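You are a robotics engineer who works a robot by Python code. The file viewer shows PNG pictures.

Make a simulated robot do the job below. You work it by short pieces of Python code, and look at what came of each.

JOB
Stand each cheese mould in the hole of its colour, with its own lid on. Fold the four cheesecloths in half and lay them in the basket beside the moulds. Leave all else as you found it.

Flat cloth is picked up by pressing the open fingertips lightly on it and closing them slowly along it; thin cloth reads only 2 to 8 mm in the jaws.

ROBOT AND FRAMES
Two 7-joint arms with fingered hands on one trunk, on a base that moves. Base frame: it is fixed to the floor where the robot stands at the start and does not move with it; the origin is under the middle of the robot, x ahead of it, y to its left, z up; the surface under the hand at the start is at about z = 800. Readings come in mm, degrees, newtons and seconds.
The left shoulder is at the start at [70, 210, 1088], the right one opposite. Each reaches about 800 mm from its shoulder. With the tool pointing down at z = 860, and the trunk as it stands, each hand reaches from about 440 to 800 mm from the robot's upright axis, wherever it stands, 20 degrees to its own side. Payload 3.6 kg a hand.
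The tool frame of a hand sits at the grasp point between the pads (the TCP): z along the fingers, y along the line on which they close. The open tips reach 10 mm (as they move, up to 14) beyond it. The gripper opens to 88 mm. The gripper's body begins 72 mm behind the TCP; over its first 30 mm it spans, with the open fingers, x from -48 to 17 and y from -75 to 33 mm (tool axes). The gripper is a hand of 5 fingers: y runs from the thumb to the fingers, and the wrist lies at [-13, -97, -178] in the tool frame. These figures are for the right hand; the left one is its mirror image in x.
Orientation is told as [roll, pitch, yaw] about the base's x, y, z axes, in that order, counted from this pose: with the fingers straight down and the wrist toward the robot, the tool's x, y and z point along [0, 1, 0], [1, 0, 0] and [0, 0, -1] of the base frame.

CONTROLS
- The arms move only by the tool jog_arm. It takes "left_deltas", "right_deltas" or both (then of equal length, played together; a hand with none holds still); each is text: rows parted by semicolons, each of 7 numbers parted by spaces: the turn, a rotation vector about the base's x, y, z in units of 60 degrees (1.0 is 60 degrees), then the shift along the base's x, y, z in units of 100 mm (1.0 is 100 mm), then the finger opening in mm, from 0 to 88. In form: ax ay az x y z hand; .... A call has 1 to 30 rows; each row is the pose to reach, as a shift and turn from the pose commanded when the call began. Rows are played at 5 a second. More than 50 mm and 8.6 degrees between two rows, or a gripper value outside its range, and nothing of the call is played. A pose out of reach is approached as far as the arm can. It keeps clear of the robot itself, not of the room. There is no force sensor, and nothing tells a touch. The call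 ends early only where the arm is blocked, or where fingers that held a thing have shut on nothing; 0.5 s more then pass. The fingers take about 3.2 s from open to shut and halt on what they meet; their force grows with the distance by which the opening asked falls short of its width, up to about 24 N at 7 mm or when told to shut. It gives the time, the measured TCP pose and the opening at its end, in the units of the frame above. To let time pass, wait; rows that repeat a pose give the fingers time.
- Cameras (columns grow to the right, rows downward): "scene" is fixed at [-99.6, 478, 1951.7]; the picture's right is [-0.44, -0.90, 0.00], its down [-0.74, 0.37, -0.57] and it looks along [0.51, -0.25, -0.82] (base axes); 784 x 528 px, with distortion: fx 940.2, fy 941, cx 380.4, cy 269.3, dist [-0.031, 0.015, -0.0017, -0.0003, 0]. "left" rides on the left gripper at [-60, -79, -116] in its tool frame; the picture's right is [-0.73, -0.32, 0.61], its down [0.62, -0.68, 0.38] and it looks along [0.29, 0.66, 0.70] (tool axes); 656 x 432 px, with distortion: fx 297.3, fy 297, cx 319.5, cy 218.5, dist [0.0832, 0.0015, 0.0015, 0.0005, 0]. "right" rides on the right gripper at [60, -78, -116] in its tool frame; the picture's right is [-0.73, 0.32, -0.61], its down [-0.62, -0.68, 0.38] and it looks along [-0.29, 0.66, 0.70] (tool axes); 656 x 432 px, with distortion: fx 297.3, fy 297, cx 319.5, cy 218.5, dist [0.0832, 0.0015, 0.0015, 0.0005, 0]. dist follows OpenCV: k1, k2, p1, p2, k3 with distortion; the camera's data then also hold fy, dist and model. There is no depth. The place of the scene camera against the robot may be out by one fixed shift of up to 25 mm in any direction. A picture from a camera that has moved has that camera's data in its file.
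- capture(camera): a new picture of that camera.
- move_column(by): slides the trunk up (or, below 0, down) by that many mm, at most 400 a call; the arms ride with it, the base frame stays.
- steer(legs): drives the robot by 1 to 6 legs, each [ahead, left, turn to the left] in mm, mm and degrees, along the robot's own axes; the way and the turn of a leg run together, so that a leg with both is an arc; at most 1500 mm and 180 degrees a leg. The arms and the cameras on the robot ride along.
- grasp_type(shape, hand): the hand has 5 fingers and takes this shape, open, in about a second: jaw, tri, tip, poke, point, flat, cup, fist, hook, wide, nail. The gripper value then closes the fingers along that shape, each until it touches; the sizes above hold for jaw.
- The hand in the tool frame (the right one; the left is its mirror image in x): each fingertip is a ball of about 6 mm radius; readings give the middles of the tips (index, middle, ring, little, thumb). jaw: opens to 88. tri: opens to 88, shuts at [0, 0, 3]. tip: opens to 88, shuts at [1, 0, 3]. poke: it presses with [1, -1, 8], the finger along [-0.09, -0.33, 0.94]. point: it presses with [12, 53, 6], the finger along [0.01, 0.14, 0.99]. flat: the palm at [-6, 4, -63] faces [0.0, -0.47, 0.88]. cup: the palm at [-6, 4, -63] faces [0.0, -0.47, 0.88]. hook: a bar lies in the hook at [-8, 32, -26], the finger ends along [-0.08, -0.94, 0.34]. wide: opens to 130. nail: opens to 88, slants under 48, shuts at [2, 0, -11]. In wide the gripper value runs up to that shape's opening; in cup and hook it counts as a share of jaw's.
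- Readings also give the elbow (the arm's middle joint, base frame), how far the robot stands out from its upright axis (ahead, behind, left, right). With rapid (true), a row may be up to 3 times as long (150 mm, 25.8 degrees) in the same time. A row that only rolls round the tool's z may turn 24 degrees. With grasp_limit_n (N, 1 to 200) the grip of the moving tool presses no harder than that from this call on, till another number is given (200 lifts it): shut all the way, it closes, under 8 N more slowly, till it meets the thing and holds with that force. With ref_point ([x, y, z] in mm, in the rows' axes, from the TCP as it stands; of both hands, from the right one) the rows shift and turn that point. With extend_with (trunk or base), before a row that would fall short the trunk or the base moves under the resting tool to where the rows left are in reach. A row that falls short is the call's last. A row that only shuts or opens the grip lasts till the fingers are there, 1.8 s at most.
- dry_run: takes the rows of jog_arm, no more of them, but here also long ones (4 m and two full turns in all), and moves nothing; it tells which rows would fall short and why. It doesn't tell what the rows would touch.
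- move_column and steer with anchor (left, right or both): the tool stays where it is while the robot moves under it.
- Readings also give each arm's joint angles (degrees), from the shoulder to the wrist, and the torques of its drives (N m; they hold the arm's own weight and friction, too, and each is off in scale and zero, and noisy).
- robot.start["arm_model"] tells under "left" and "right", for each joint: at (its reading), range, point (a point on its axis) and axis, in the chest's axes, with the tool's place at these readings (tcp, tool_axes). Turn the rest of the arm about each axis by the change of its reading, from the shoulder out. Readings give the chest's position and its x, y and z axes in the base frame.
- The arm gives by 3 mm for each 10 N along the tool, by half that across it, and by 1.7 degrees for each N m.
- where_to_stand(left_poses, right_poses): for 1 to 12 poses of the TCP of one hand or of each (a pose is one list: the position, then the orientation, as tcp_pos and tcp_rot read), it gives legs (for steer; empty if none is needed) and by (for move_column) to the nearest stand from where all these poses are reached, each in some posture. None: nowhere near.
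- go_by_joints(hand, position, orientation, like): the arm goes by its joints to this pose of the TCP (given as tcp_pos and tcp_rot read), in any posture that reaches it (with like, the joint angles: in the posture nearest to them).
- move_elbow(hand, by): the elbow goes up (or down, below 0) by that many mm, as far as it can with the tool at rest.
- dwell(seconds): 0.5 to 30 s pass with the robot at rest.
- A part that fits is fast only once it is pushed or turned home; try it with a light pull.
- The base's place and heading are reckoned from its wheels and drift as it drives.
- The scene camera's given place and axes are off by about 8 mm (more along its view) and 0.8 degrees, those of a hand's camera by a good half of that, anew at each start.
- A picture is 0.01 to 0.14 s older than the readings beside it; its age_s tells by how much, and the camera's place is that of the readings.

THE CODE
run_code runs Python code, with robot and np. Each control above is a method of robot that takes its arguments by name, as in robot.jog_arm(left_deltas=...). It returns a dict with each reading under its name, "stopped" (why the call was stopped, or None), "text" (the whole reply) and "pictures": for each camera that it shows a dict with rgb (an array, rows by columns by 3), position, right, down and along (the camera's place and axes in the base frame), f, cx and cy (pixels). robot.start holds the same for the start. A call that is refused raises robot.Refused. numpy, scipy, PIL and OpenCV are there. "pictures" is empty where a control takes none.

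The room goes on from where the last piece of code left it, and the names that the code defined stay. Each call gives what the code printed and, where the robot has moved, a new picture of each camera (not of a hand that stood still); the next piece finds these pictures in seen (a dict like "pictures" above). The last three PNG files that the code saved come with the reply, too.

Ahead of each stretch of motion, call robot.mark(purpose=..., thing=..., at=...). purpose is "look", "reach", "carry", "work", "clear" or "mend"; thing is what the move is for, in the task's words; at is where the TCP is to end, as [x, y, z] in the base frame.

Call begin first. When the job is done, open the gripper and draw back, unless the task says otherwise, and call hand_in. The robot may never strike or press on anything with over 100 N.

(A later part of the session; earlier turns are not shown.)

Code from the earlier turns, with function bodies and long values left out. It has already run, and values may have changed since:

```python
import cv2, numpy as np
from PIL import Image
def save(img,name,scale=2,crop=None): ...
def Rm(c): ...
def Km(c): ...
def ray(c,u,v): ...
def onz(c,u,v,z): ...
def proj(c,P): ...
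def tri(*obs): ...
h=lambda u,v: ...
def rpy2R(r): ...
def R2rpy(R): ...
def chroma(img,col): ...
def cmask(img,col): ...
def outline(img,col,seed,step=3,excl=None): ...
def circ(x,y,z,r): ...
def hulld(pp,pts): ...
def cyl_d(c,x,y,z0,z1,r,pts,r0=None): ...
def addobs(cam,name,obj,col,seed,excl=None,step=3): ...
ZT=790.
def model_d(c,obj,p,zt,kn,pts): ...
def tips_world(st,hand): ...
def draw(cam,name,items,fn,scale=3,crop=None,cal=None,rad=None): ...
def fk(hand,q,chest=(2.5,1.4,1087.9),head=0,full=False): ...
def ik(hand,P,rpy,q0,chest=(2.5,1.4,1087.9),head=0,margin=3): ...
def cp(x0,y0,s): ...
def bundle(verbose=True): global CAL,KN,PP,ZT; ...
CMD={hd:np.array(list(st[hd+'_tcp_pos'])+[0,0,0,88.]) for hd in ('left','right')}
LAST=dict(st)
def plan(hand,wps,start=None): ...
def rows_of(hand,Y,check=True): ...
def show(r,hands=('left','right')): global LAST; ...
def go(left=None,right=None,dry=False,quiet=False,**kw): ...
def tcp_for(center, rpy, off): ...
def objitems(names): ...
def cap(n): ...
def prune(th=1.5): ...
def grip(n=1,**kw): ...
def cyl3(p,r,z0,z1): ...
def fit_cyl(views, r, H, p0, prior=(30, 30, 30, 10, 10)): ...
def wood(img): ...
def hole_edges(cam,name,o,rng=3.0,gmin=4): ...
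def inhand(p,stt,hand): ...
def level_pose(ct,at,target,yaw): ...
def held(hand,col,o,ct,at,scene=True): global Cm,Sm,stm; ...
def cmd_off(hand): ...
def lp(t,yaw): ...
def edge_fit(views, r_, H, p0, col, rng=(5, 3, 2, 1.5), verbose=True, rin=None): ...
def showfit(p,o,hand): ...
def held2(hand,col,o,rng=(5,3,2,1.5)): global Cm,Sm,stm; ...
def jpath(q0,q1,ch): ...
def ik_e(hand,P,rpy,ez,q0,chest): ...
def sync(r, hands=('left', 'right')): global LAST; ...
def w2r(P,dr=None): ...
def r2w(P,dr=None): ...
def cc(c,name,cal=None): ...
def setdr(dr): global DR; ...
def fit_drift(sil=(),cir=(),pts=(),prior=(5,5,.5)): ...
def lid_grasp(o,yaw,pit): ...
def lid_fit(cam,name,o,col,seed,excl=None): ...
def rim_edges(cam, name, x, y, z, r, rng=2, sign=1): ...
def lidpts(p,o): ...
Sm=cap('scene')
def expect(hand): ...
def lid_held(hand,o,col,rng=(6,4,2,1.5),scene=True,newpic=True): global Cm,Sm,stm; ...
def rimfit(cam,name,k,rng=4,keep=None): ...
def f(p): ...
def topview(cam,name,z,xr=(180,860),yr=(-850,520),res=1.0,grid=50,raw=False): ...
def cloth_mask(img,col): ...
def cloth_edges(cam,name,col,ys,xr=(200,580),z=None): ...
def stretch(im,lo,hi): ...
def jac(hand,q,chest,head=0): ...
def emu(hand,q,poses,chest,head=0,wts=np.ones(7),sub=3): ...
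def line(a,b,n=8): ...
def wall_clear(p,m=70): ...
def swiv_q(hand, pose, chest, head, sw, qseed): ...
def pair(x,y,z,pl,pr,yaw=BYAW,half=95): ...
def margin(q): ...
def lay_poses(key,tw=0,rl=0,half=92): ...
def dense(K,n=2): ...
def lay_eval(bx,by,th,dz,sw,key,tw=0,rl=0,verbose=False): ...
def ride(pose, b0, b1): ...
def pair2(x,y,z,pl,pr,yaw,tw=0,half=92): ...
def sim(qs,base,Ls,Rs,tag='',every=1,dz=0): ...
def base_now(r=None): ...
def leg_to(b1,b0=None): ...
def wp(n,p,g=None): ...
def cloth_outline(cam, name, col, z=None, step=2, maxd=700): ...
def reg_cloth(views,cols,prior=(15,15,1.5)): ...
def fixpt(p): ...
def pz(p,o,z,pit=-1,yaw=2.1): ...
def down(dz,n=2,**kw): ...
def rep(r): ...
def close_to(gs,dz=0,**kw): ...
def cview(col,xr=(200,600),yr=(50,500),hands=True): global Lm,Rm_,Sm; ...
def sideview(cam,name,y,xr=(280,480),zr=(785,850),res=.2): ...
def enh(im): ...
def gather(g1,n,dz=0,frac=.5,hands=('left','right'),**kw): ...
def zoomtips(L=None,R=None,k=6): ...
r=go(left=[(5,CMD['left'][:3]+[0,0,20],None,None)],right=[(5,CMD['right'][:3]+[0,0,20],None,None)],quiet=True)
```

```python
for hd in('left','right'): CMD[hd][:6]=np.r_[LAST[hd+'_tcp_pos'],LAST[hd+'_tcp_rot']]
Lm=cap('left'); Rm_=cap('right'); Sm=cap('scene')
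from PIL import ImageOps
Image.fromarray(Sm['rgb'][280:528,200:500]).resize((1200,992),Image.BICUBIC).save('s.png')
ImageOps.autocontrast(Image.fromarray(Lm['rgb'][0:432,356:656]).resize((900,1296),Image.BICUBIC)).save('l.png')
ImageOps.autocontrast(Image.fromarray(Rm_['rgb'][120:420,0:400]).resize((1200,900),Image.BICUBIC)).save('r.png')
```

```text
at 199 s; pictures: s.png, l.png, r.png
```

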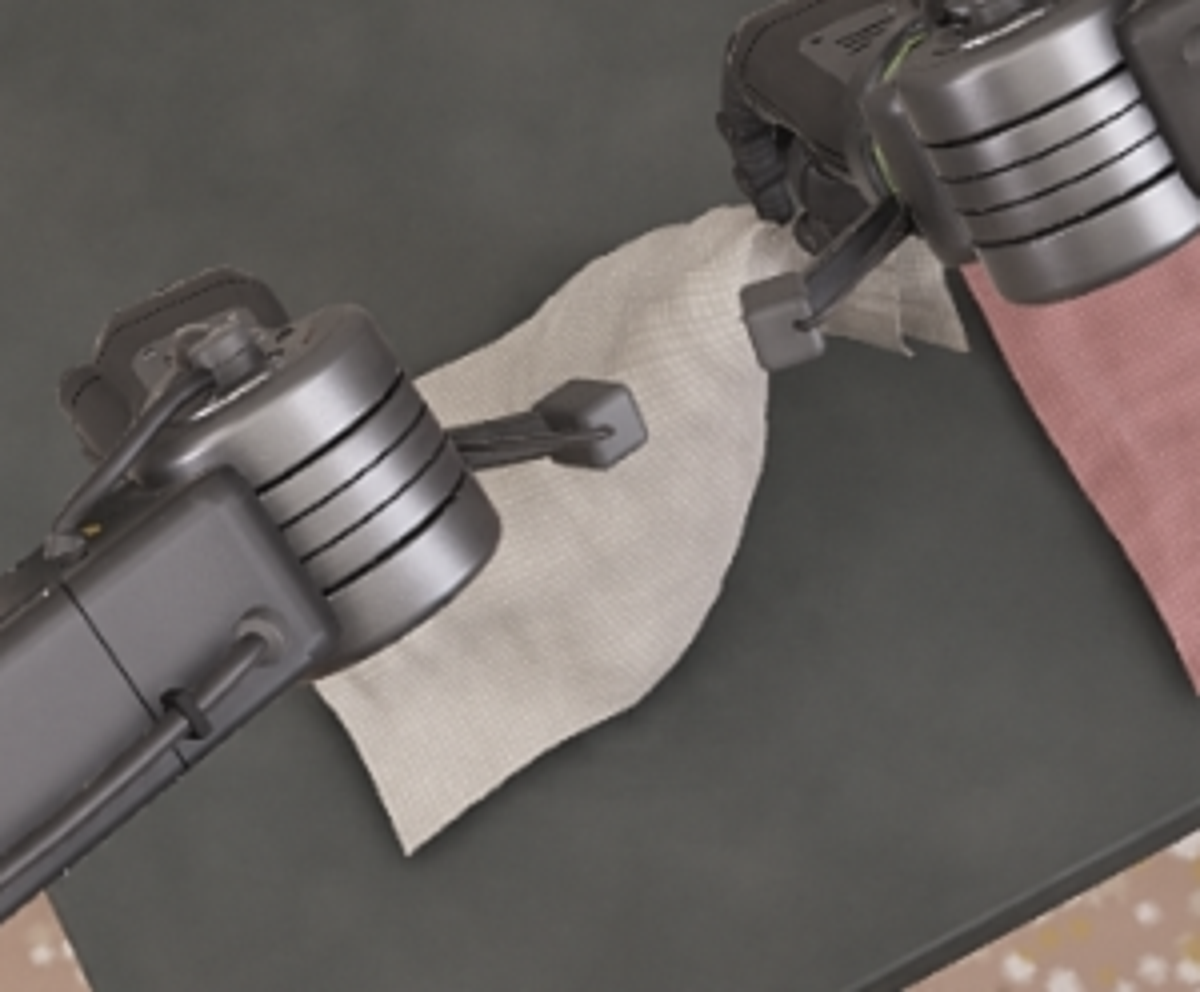

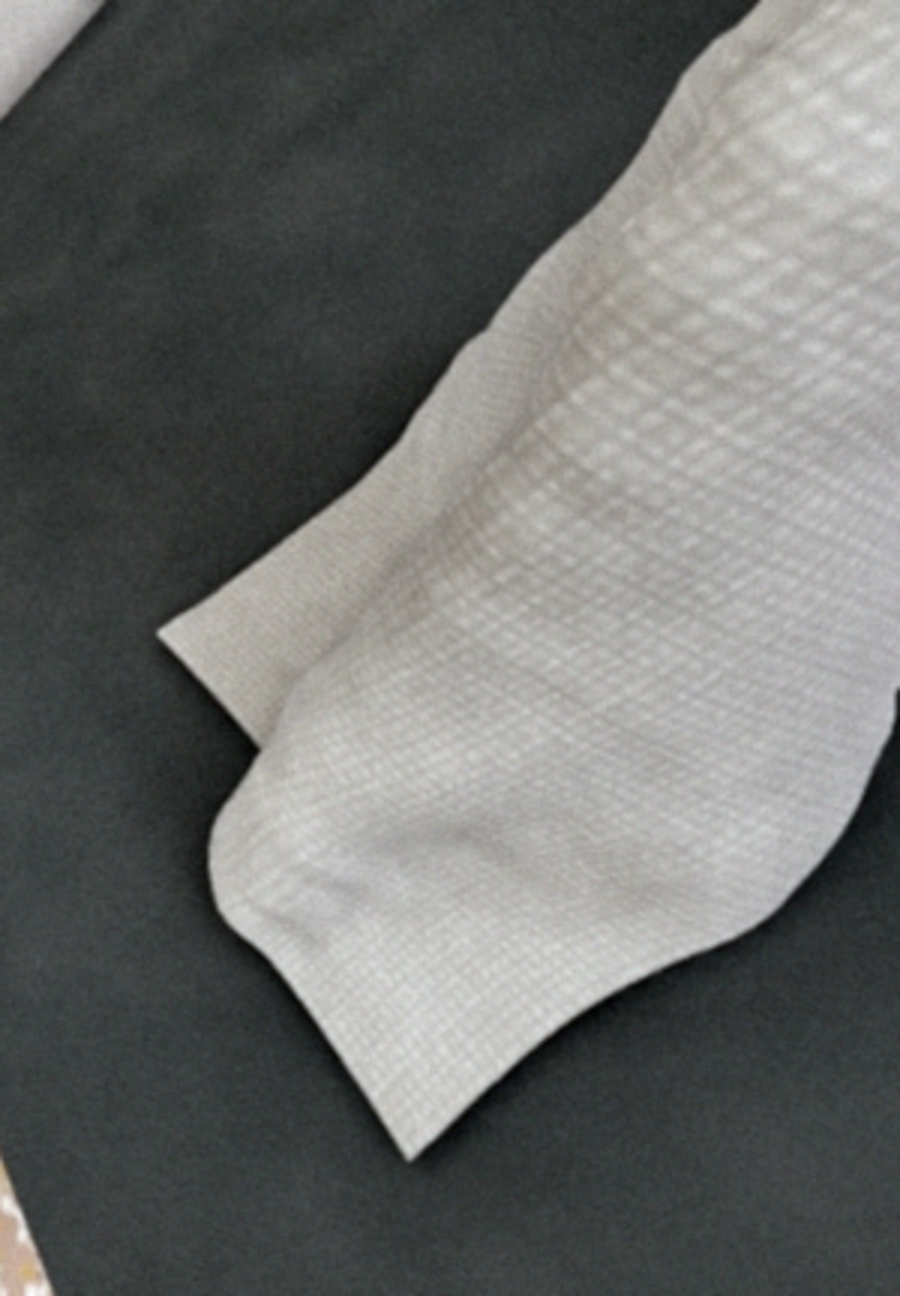

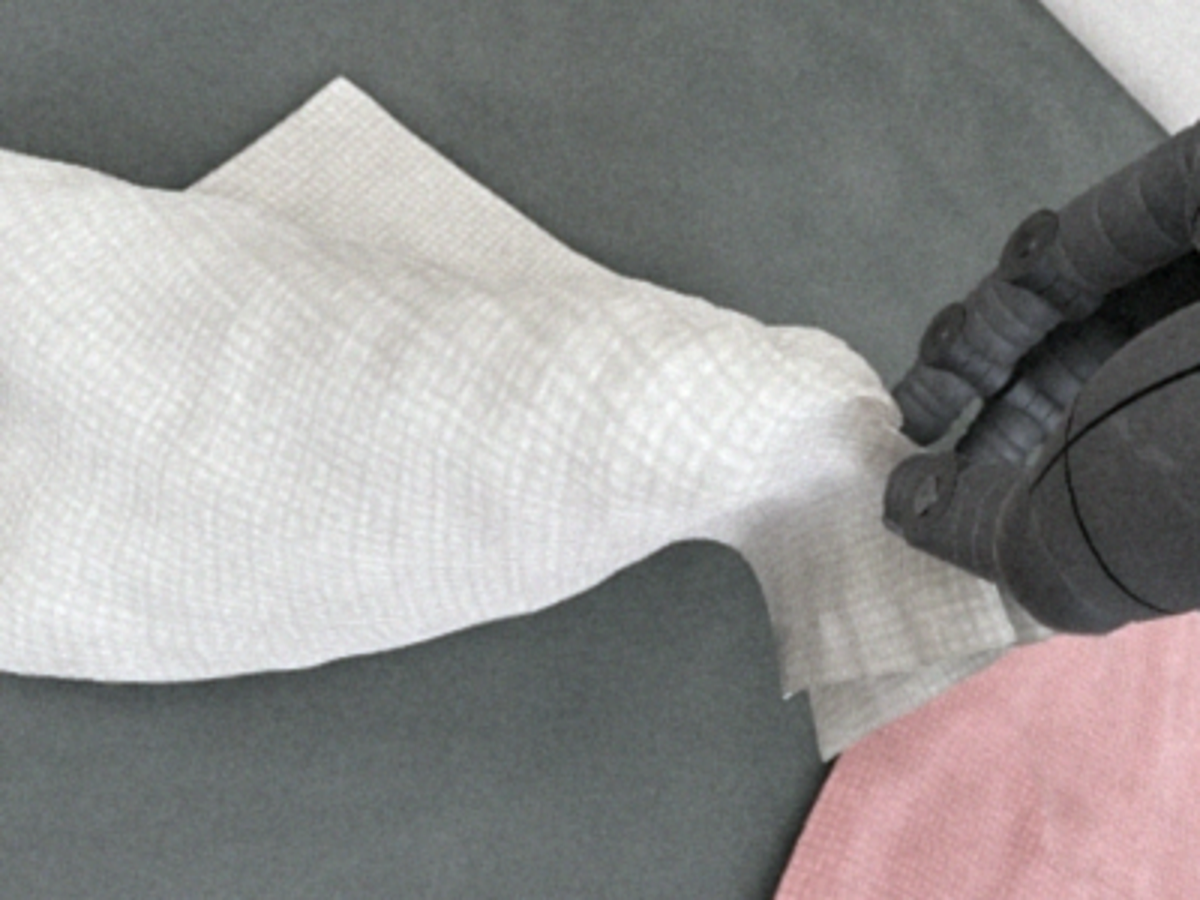

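```python
cl,cr,cs=cc(Lm,'left'),cc(Rm_,'right'),cc(Sm,'scene')
print('near-left',tri((cl,492,386.6),(cs,301.9,493.6)), onz(cl,492,386.6,ZT+1.5))
print('far-left',tri((cl,408.3,211),(cr,113.3,145.3)), onz(cl,408.3,211,ZT+1.5), onz(cr,113.3,145.3,ZT+1.5))
print(cl['position'],cr['position'])
# rays along the left edge
for (u,v) in [(409,1161),(350,1070),(300,995),(270,955),(230,922),(212,890),(210,850),(222,810),(260,752),(300,680),(350,630)]:
    print((u,v),[onz(cl,356+(u+.5)/3-.5,(v+.5)/3-.5,z)[:2].round(0).tolist() for z in (804,820,840,860,880)])
print('right cam silhouette')
for (u,v) in [(0,150),(90,168),(186,191),(300,235),(450,280),(620,275),(770,325),(850,345)]:
    o,d=ray(cr,(u+.5)/3-.5,120+(v+.5)/3-.5); print((u,v),[(o+d*(x-o[0])/d[0])[1:].round(0).tolist() for x in (380,390,400,410,420)])
```

```text
near-left (array([323.6, 367.3, 804.8]), [0.4, 0.4]) [323.42 367.17 803.94]
far-left (array([476.2, 342.1, 805.9]), [0.4, 0.4]) [477.07 342.17 803.94] [477.84 342.91 803.94]
[ 303.68  314.81 1070.72] [ 321.54  246.83 1066.16]
(409, 1161) [[323.0, 367.0], [322.0, 364.0], [321.0, 360.0], [319.0, 356.0], [318.0, 352.0]]
(350, 1070) [[343.0, 367.0], [341.0, 364.0], [338.0, 360.0], [335.0, 356.0], [332.0, 352.0]]
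(300, 995) [[362.0, 367.0], [359.0, 364.0], [354.0, 360.0], [350.0, 356.0], [346.0, 352.0]]
(270, 955) [[374.0, 368.0], [370.0, 365.0], [364.0, 361.0], [359.0, 357.0], [354.0, 353.0]]
(230, 922) [[386.0, 373.0], [381.0, 369.0], [375.0, 365.0], [369.0, 361.0], [363.0, 356.0]]
(212, 890) [[396.0, 372.0], [390.0, 369.0], [383.0, 365.0], [377.0, 360.0], [370.0, 356.0]]
(210, 850) [[406.0, 367.0], [400.0, 364.0], [392.0, 360.0], [384.0, 356.0], [377.0, 352.0]]
(222, 810) [[414.0, 357.0], [407.0, 355.0], [399.0, 351.0], [391.0, 348.0], [383.0, 345.0]]
(260, 752) [[423.0, 338.0], [416.0, 337.0], [407.0, 335.0], [398.0, 333.0], [389.0, 332.0]]
(300, 680) [[435.0, 317.0], [427.0, 317.0], [417.0, 317.0], [407.0, 316.0], [397.0, 316.0]]
(350, 630) [[439.0, 298.0], [431.0, 299.0], [421.0, 300.0], [411.0, 301.0], [401.0, 303.0]]
right cam silhouette
(0, 150) [[321.0, 898.0], [334.0, 870.0], [346.0, 841.0], [359.0, 812.0], [372.0, 783.0]]
(90, 168) [[309.0, 910.0], [320.0, 884.0], [330.0, 857.0], [341.0, 830.0], [352.0, 804.0]]
(186, 191) [[297.0, 922.0], [305.0, 897.0], [314.0, 872.0], [323.0, 847.0], [331.0, 823.0]]
(300, 235) [[282.0, 930.0], [289.0, 907.0], [295.0, 884.0], [301.0, 861.0], [307.0, 837.0]]
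(450, 280) [[264.0, 945.0], [267.0, 924.0], [270.0, 904.0], [273.0, 883.0], [276.0, 862.0]]
(620, 275) [[249.0, 971.0], [250.0, 955.0], [250.0, 939.0], [250.0, 922.0], [251.0, 906.0]]
(770, 325) [[234.0, 982.0], [231.0, 968.0], [229.0, 954.0], [227.0, 939.0], [224.0, 925.0]]
(850, 345) [[226.0, 989.0], [223.0, 976.0], [219.0, 963.0], [216.0, 950.0], [212.0, 936.0]]
at 199 s; pictures: none, as the robot has not moved
```

```python
print('near-right',tri((cr,261.3,352),(cs,427.6,368.8)))
print('far-right',tri((cr,275,373),(cs,441.6,367.4)))
# plane sweep on low-frequency texture between left and right cams (and scene)
from scipy import ndimage as ndi
def gray(c): 
    g=c['rgb'].astype(np.float32).mean(2); return ndi.gaussian_filter(g,1.6)-ndi.gaussian_filter(g,7)
gl,gr,gs=gray(Lm),gray(Rm_),gray(Sm)
# silhouettes: visual hull of the cloth from the three cameras
def cmask(c):
    a=c['rgb'].astype(float); return (a.mean(2)>125)&(np.abs(a[...,0]-a[...,1])<22)
ml,mr,ms=cmask(Lm),cmask(Rm_),cmask(Sm)
def tablemask(c):
    a=c['rgb'].astype(float); g=a.mean(2); return (g<118)
xs=np.arange(300,500,1.); zs=np.arange(990,800,-1.)
ims=[]
for y in (350,335,320,300,280,260):
    Z,X=np.meshgrid(zs,xs,indexing='ij'); P=np.stack([X.ravel(),np.full(X.size,y),Z.ravel()],1); out=[]
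    for c,m in ((cl,ml),(cr,mr),(cs,ms)):
        q=proj(c,P).round().astype(int); ok=(q[:,0]>=0)&(q[:,0]<m.shape[1])&(q[:,1]>=0)&(q[:,1]<m.shape[0]); v=np.full(len(P),120); v[ok]=m[q[ok,1],q[ok,0]]*255; out.append(v.reshape(X.shape))
    im=cv2.resize(np.stack(out,2).astype(np.uint8),None,fx=2,fy=2,interpolation=cv2.INTER_NEAREST)
    for x in range(300,500,20): cv2.line(im,((x-300)*2,0),((x-300)*2,380),(90,90,90),1); cv2.putText(im,str(x),((x-300)*2+2,12),0,.35,(255,128,0),1)
    for z in range(820,990,20): cv2.line(im,(0,(990-z)*2),(400,(990-z)*2),(90,90,90),1); cv2.putText(im,str(z),(2,(990-z)*2),0,.35,(255,128,0),1)
    cv2.putText(im,'y=%d'%y,(150,40),0,.6,(255,128,0),2); ims.append(im)
Image.fromarray(np.vstack([np.hstack(ims[:3]),np.hstack(ims[3:])])).save('h.png')
```

```text
near-right (array([394.9, 152.7, 841.7]), [0.2, 0.2])
far-right (array([388.5, 135.2, 842. ]), [0.2, 0.2])
at 199 s; pictures: h.png
```

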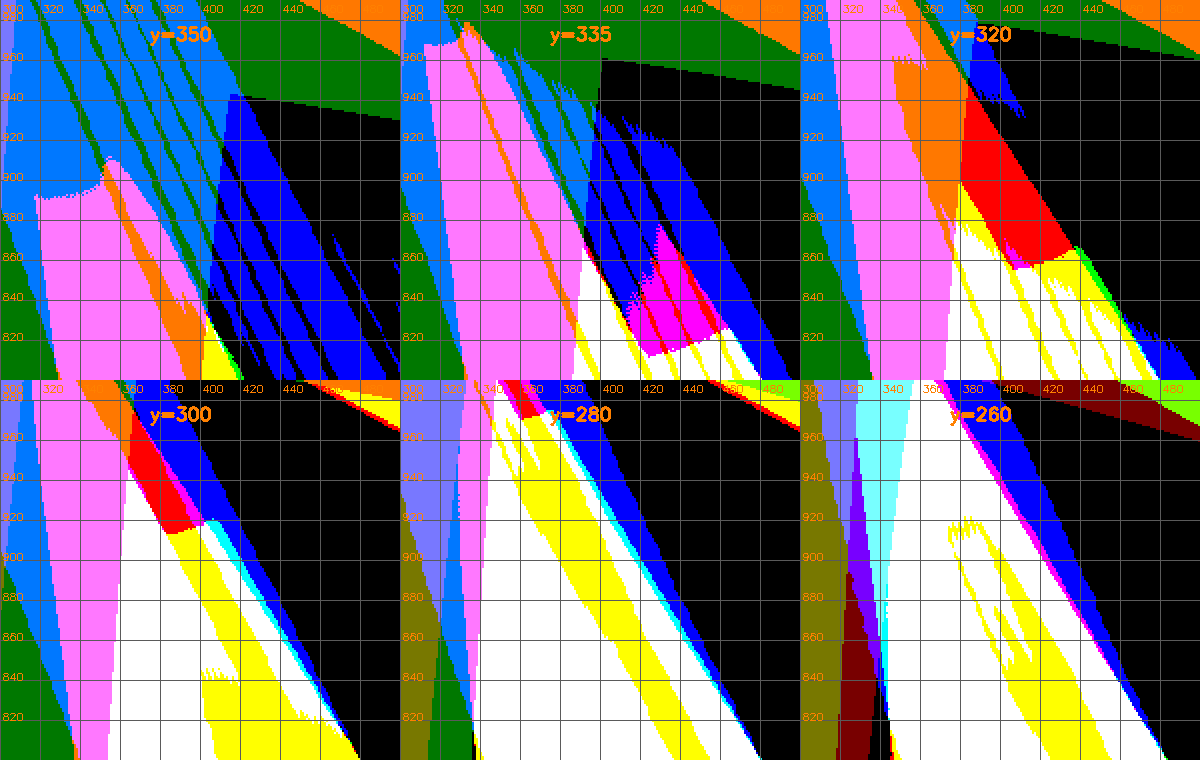

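```python
W=[(13,[387,335,903],[-25,0,3],72)]
Y=plan('left',W); Y[:,6]=np.minimum(72,np.arange(1,14)*5.6)
go(left=Y,dry=True)
o=emu('left',np.array(LAST['left_joint angles']),Y[:,:6],(LAST['chest position']),base_now()[2]); print([a[0].round(0) for a in o[::4]])
Lm0,Rm0,Sm0=Lm,Rm_,Sm
robot.mark(purpose='mend',thing='white cheesecloth: new left grip on its ridge',at=[387,311,852])
r=go(left=Y)
Lm=cap('left'); ImageOps.autocontrast(Image.fromarray(Lm['rgb']).resize((1312,864),Image.BICUBIC)).save('l.png')
```

```text
every row is in reach
left fingertips at the last pose, as now bent (base frame): [[391.0, 327.0, 902.0], [387.0, 341.0, 897.0], [380.0, 375.0, 940.0], [378.0, 386.0, 940.0], [384.0, 333.0, 902.0]]
[array([ 120.,   63., -115.,  132.,   65.,  -74.,   79.]), array([ 117.,   66., -115.,  133.,   63.,  -67.,   83.]), array([ 111.,   70., -115.,  134.,   57.,  -55.,   90.]), array([ 108.,   71., -116.,  134.,   53.,  -49.,   94.])]
t 202.3 stopped: None base [-85.6, 191.8, -4.2] chest [-83.9, 191.3, 1087.0]
  left [387.5, 334.5, 903.3] [-25.0, 0.1, 3.1] w 74.1 cmd [387. 335. 903. -25.   0.   3.  72.] q [106.4, 70.8, -114.0, 134.1, 52.2, -50.1, 94.0] tq [7.06, -2.19, 4.92, -1.07, -0.27, 0.42, 0.04] elbow [143.0, 666.0, 1111.0]
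at 202 s; pictures: scene, left, l.png
```

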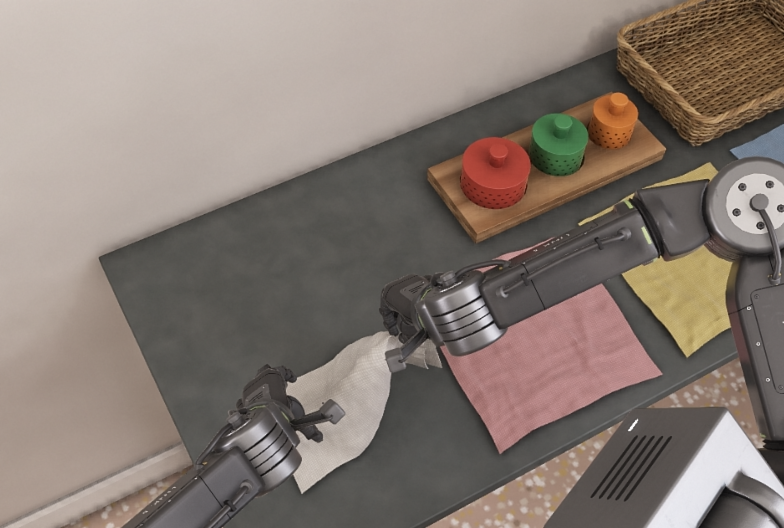

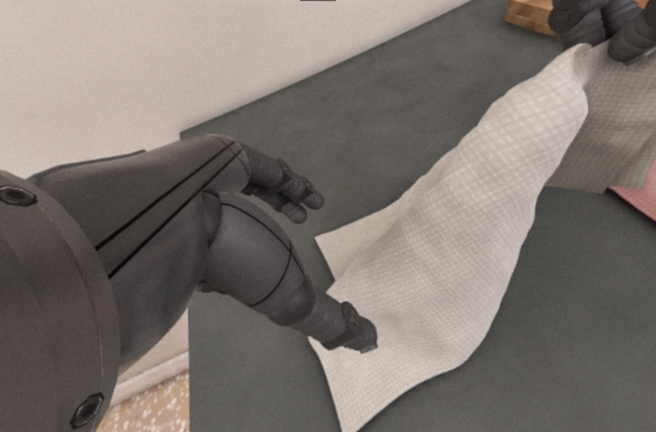

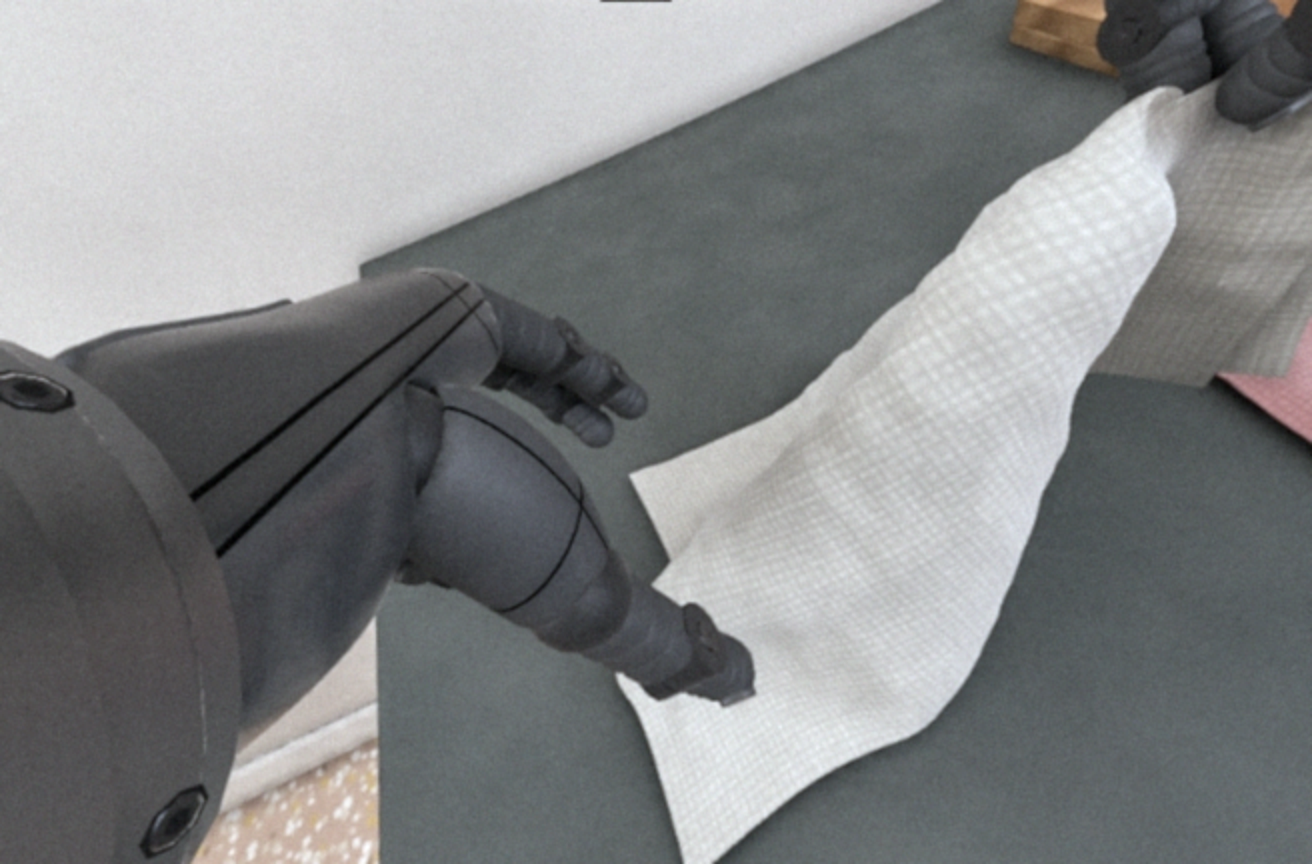

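```python
Sm=cap('scene'); Rm_=cap('right')
def gray(c,s0=1.3,s1=6): 
    g=np.log(c['rgb'].astype(np.float32).mean(2)+5); return ndi.gaussian_filter(g,s0)-ndi.gaussian_filter(g,s1)
views=[(cc(Lm,'left'),gray(Lm,1.5,7)),(cc(Lm0,'left'),gray(Lm0,1.3,6)),(cc(Rm_,'right'),gray(Rm_,1.4,6))]
def warp(c,g,P,sh):
    q=proj(c,P); return cv2.remap(g,q[:,0].reshape(sh).astype(np.float32),q[:,1].reshape(sh).astype(np.float32),cv2.INTER_LINEAR,borderValue=0)
xs=np.arange(440,330,-1.); ys=np.arange(380,230,-1.); X,Yy=np.meshgrid(xs,ys,indexing='ij')
def ncc(a,b,s=7):
    f=lambda x: ndi.gaussian_filter(x,s); a=a-f(a); b=b-f(b); return f(a*b)/np.sqrt(f(a*a)*f(b*b)+1e-12)
zs=np.arange(804,950,1.5); best=np.full((len(zs),)+X.shape,-2.)
for sx in (-.5,0,.6,1.2,2):
  for sy in (0,-.4,-.8):
    pass
def score_patch(p,n,h=11):
    n=np.array(n,float); n/=np.linalg.norm(n); u=np.cross(n,[0,1,0]); u/=np.linalg.norm(u); v=np.cross(n,u); a=np.arange(-h,h+.1,1.); A,B=np.meshgrid(a,a); P=p+A.ravel()[:,None]*u+B.ravel()[:,None]*v
    w=[warp(c,g,P,A.shape).ravel() for c,g in views]; w=[(x-x.mean())/(x.std()+1e-6) for x in w]
    return np.mean(w[0]*w[1]),np.mean(w[0]*w[2]),np.mean(w[1]*w[2])
for (u,v) in [(355,300),(365,285),(375,300),(385,270),(395,285),(400,250),(415,265),(420,225),(440,240),(440,205),(470,180),(490,150)]:
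    bb=None
    for z in np.arange(806,960,1.5):
        p=onz(views[0][0],u,v,z)
        for nx in (-1.5,-.8,-.3,.2):
            for ny in (.1,.5,.9):
                s=score_patch(p,[nx,ny,1]); 
                if bb is None or sum(s)>sum(bb[0]): bb=(s,p,nx,ny)
    print((u,v),np.round(bb[0],2),bb[1].round(0),bb[2:])
Image.fromarray(Sm['rgb'][320:528,220:440]).resize((1100,1040),Image.BICUBIC).save('s.png')
```

```text
(355, 300) [0.01 0.16 0.69] [384. 328. 846.] (-1.5, 0.9)
(365, 285) [0.08 0.11 0.65] [385. 319. 858.] (-1.5, 0.9)
(375, 300) [0.42 0.   0.  ] [346. 321. 924.] (-1.5, 0.9)
(385, 270) [0.45 0.26 0.37] [395. 301. 848.] (0.2, 0.1)
(395, 285) [0.61 0.44 0.48] [375. 303. 866.] (-0.8, 0.9)
(400, 250) [0.66 0.56 0.46] [385. 294. 884.] (-0.3, 0.9)
(415, 265) [0.78 0.64 0.69] [376. 290. 878.] (-1.5, 0.9)
(420, 225) [0.72 0.44 0.49] [387. 281. 898.] (-0.3, 0.9)
(440, 240) [0.77 0.66 0.61] [376. 275. 893.] (-1.5, 0.9)
(440, 205) [0.68 0.54 0.64] [386. 271. 910.] (-0.3, 0.9)
(470, 180) [0.63 0.53 0.48] [384. 258. 922.] (-0.3, 0.9)
(490, 150) [0.36 0.6  0.29] [427. 212. 886.] (-1.5, 0.9)
at 202 s; pictures: s.png
```

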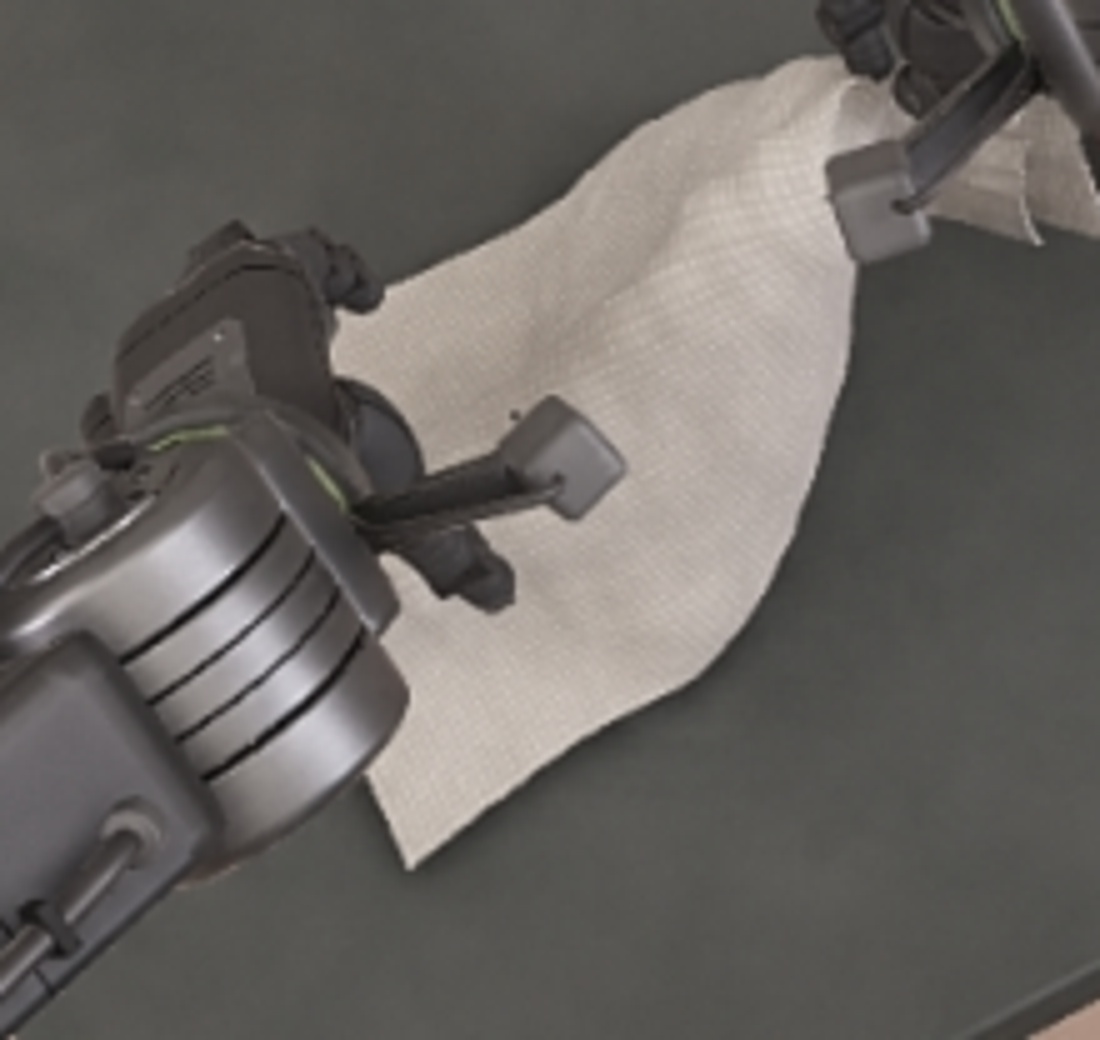

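```python
def outline(c,roi):
    m=cmask(c).astype(np.uint8); x0,y0,x1,y1=roi; mm=np.zeros_like(m); mm[y0:y1,x0:x1]=m[y0:y1,x0:x1]
    g=c['rgb'].astype(np.float32).mean(2); k=4
    G=cv2.resize(ndi.gaussian_filter(g,.6)[y0:y1,x0:x1],None,fx=k,fy=k,interpolation=cv2.INTER_CUBIC)>125
    cn=max(cv2.findContours(G.astype(np.uint8),cv2.RETR_EXTERNAL,cv2.CHAIN_APPROX_NONE)[0],key=len)[:,0].astype(float)
    return (cn+.5)/k-.5+[x0,y0]
o0=outline(Lm0,(400,150,560,400)); o1=outline(Lm,(300,200,420,432))
c0,c1=cc(Lm0,'left'),cc(Lm,'left'); print(c0['position'],c1['position'])
sel0=o0[(o0[:,0]<495)&(o0[:,1]>235)&(o0[:,0]<430+ (o0[:,1]-235)*.45+25)]
from scipy.spatial import cKDTree
T0=cKDTree(sel0)
for vv in (428,410,395,380,365,355,345,338,295,292,286,281):
    cand=o1[np.abs(o1[:,1]-vv)<.3]; u=cand[:,0].min() if vv>300 else cand[cand[:,0]>322][:,0].min()
    zz=np.arange(790,900,.5); P=np.array([onz(c1,u,vv,z) for z in zz]); d,_=T0.query(proj(c0,P))
    loc=[i for i in range(1,len(zz)-1) if d[i]<=d[i-1] and d[i]<d[i+1] and d[i]<1]
    print((round(u,1),vv),[P[i].round(0).tolist() for i in loc][:5])
ImageOps.autocontrast(Image.fromarray(Lm['rgb'][200:432,280:480]).resize((1000,1160),Image.BICUBIC)).save('l.png')
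a=Lm0['rgb'][190:400,390:560].astype(float); Image.fromarray(np.clip((a-120)*3,0,255).astype(np.uint8)).resize((1020,1260),Image.BICUBIC).save('l0.png')
```

```text
[ 303.68  314.81 1070.72] [ 300.11  328.51 1034.83]
(np.float64(340.9), 428) [[330.0, 366.0, 807.0], [329.0, 365.0, 814.0], [328.0, 365.0, 818.0], [328.0, 364.0, 820.0]]
(np.float64(335.9), 410) [[340.0, 367.0, 802.0], [338.0, 366.0, 812.0], [338.0, 365.0, 815.0], [337.0, 364.0, 822.0]]
(np.float64(331.6), 395) [[346.0, 366.0, 812.0], [346.0, 365.0, 816.0], [345.0, 364.0, 819.0], [344.0, 364.0, 822.0]]
(np.float64(327.1), 380) [[355.0, 365.0, 814.0], [354.0, 365.0, 818.0], [353.0, 364.0, 820.0], [353.0, 364.0, 823.0]]
(np.float64(322.1), 365) [[367.0, 367.0, 806.0], [363.0, 365.0, 819.0], [362.0, 365.0, 822.0], [361.0, 364.0, 824.0], [360.0, 363.0, 830.0]]
(np.float64(317.6), 355) [[372.0, 367.0, 814.0], [371.0, 367.0, 817.0]]
(np.float64(311.1), 345) [[377.0, 368.0, 822.0]]
(np.float64(307.9), 338) [[384.0, 370.0, 818.0], [382.0, 369.0, 823.0], [380.0, 368.0, 828.0], [379.0, 368.0, 831.0], [377.0, 367.0, 836.0]]
(np.float64(329.1), 295) []
(np.float64(326.1), 292) [[412.0, 347.0, 816.0], [411.0, 347.0, 818.0], [410.0, 347.0, 820.0]]
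(np.float64(330.9), 286) [[409.0, 341.0, 828.0], [408.0, 341.0, 830.0], [407.0, 341.0, 832.0], [406.0, 341.0, 834.0]]
(np.float64(334.6), 281) [[433.0, 338.0, 790.0], [431.0, 338.0, 794.0], [408.0, 337.0, 836.0], [406.0, 336.0, 839.0]]
at 202 s; pictures: l.png, l0.png
```

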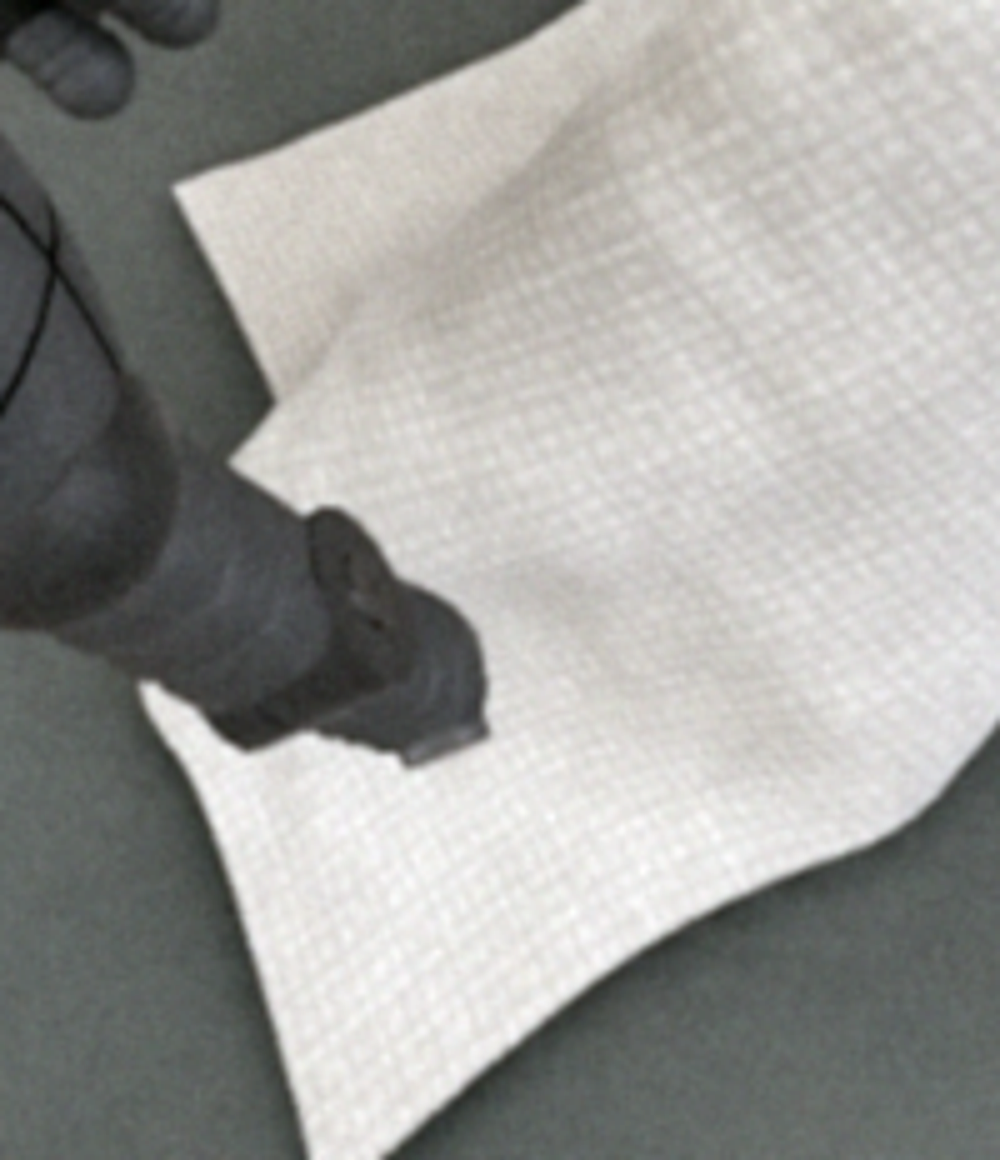

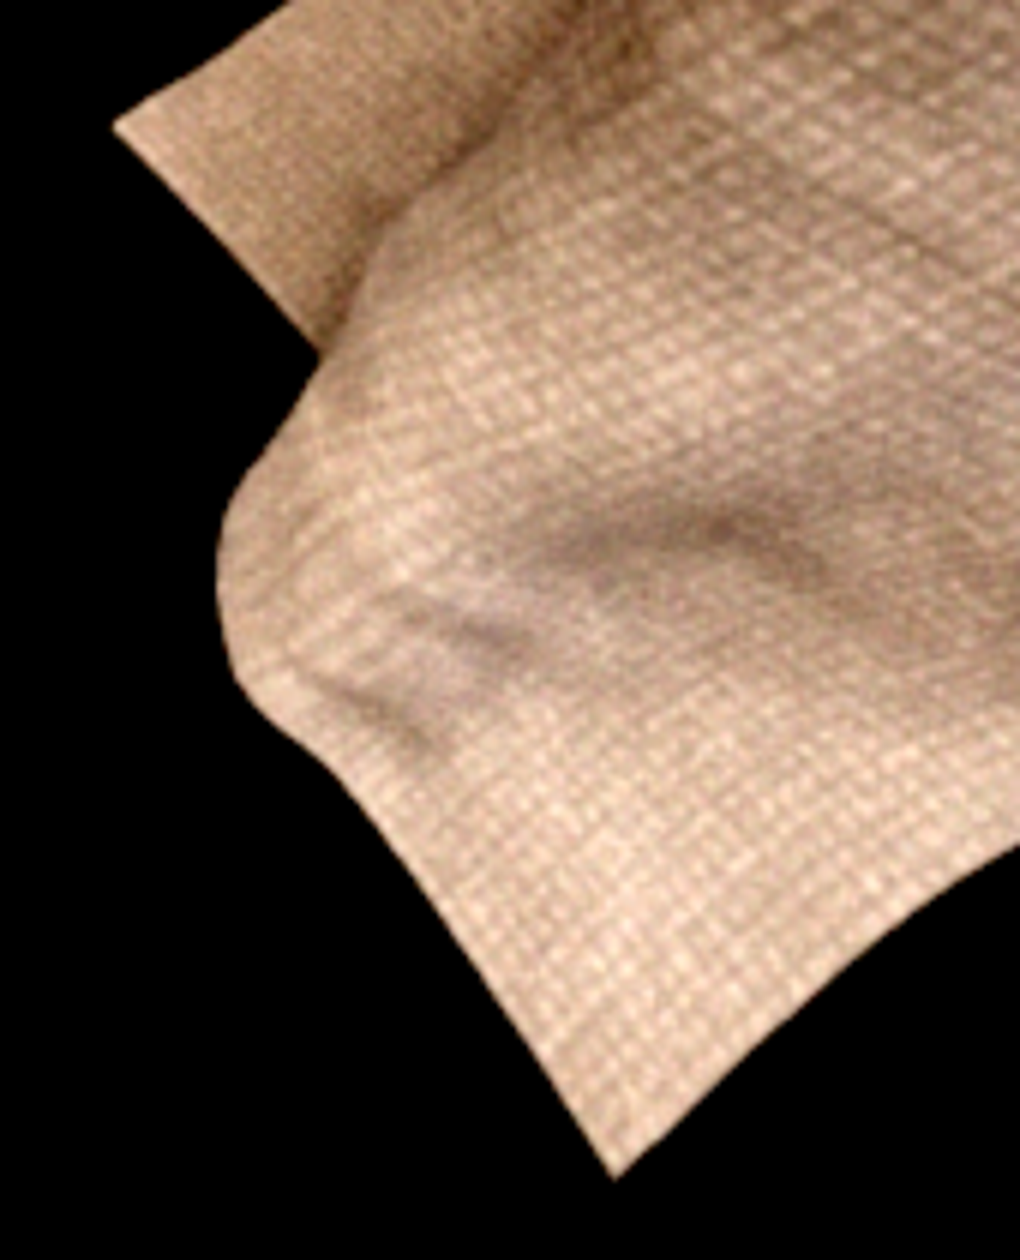

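```python
def hp(c,crop,k=6,s=3,gain=9):
    x0,y0,x1,y1=crop; g=c['rgb'].astype(np.float32).mean(2); m=(g>120).astype(np.float32); b=ndi.gaussian_filter(g*m,s)/np.maximum(ndi.gaussian_filter(m,s),1e-3)
    h=np.where(ndi.binary_erosion(m>0),128+(g-b)*gain,0)[y0:y1,x0:x1]; return np.clip(cv2.resize(h,None,fx=k,fy=k,interpolation=cv2.INTER_LANCZOS4),0,255).astype(np.uint8)
Image.fromarray(hp(Lm,(300,170,520,432),5,gain=14)).save('l.png'); Image.fromarray(hp(Lm0,(400,150,640,400),5,gain=14)).save('l0.png'); Image.fromarray(hp(Rm_,(0,130,260,360),5,gain=14)).save('r.png')
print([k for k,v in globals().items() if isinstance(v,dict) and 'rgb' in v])
```

```text
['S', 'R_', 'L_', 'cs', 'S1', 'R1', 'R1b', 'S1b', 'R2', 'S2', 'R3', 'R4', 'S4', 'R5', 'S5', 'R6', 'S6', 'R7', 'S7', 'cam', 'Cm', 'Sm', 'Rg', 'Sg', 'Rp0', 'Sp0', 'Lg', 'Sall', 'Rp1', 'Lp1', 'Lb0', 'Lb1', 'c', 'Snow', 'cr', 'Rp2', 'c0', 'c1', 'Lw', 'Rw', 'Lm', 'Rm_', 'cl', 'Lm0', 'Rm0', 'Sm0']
at 202 s; pictures: l.png, l0.png, r.png
```

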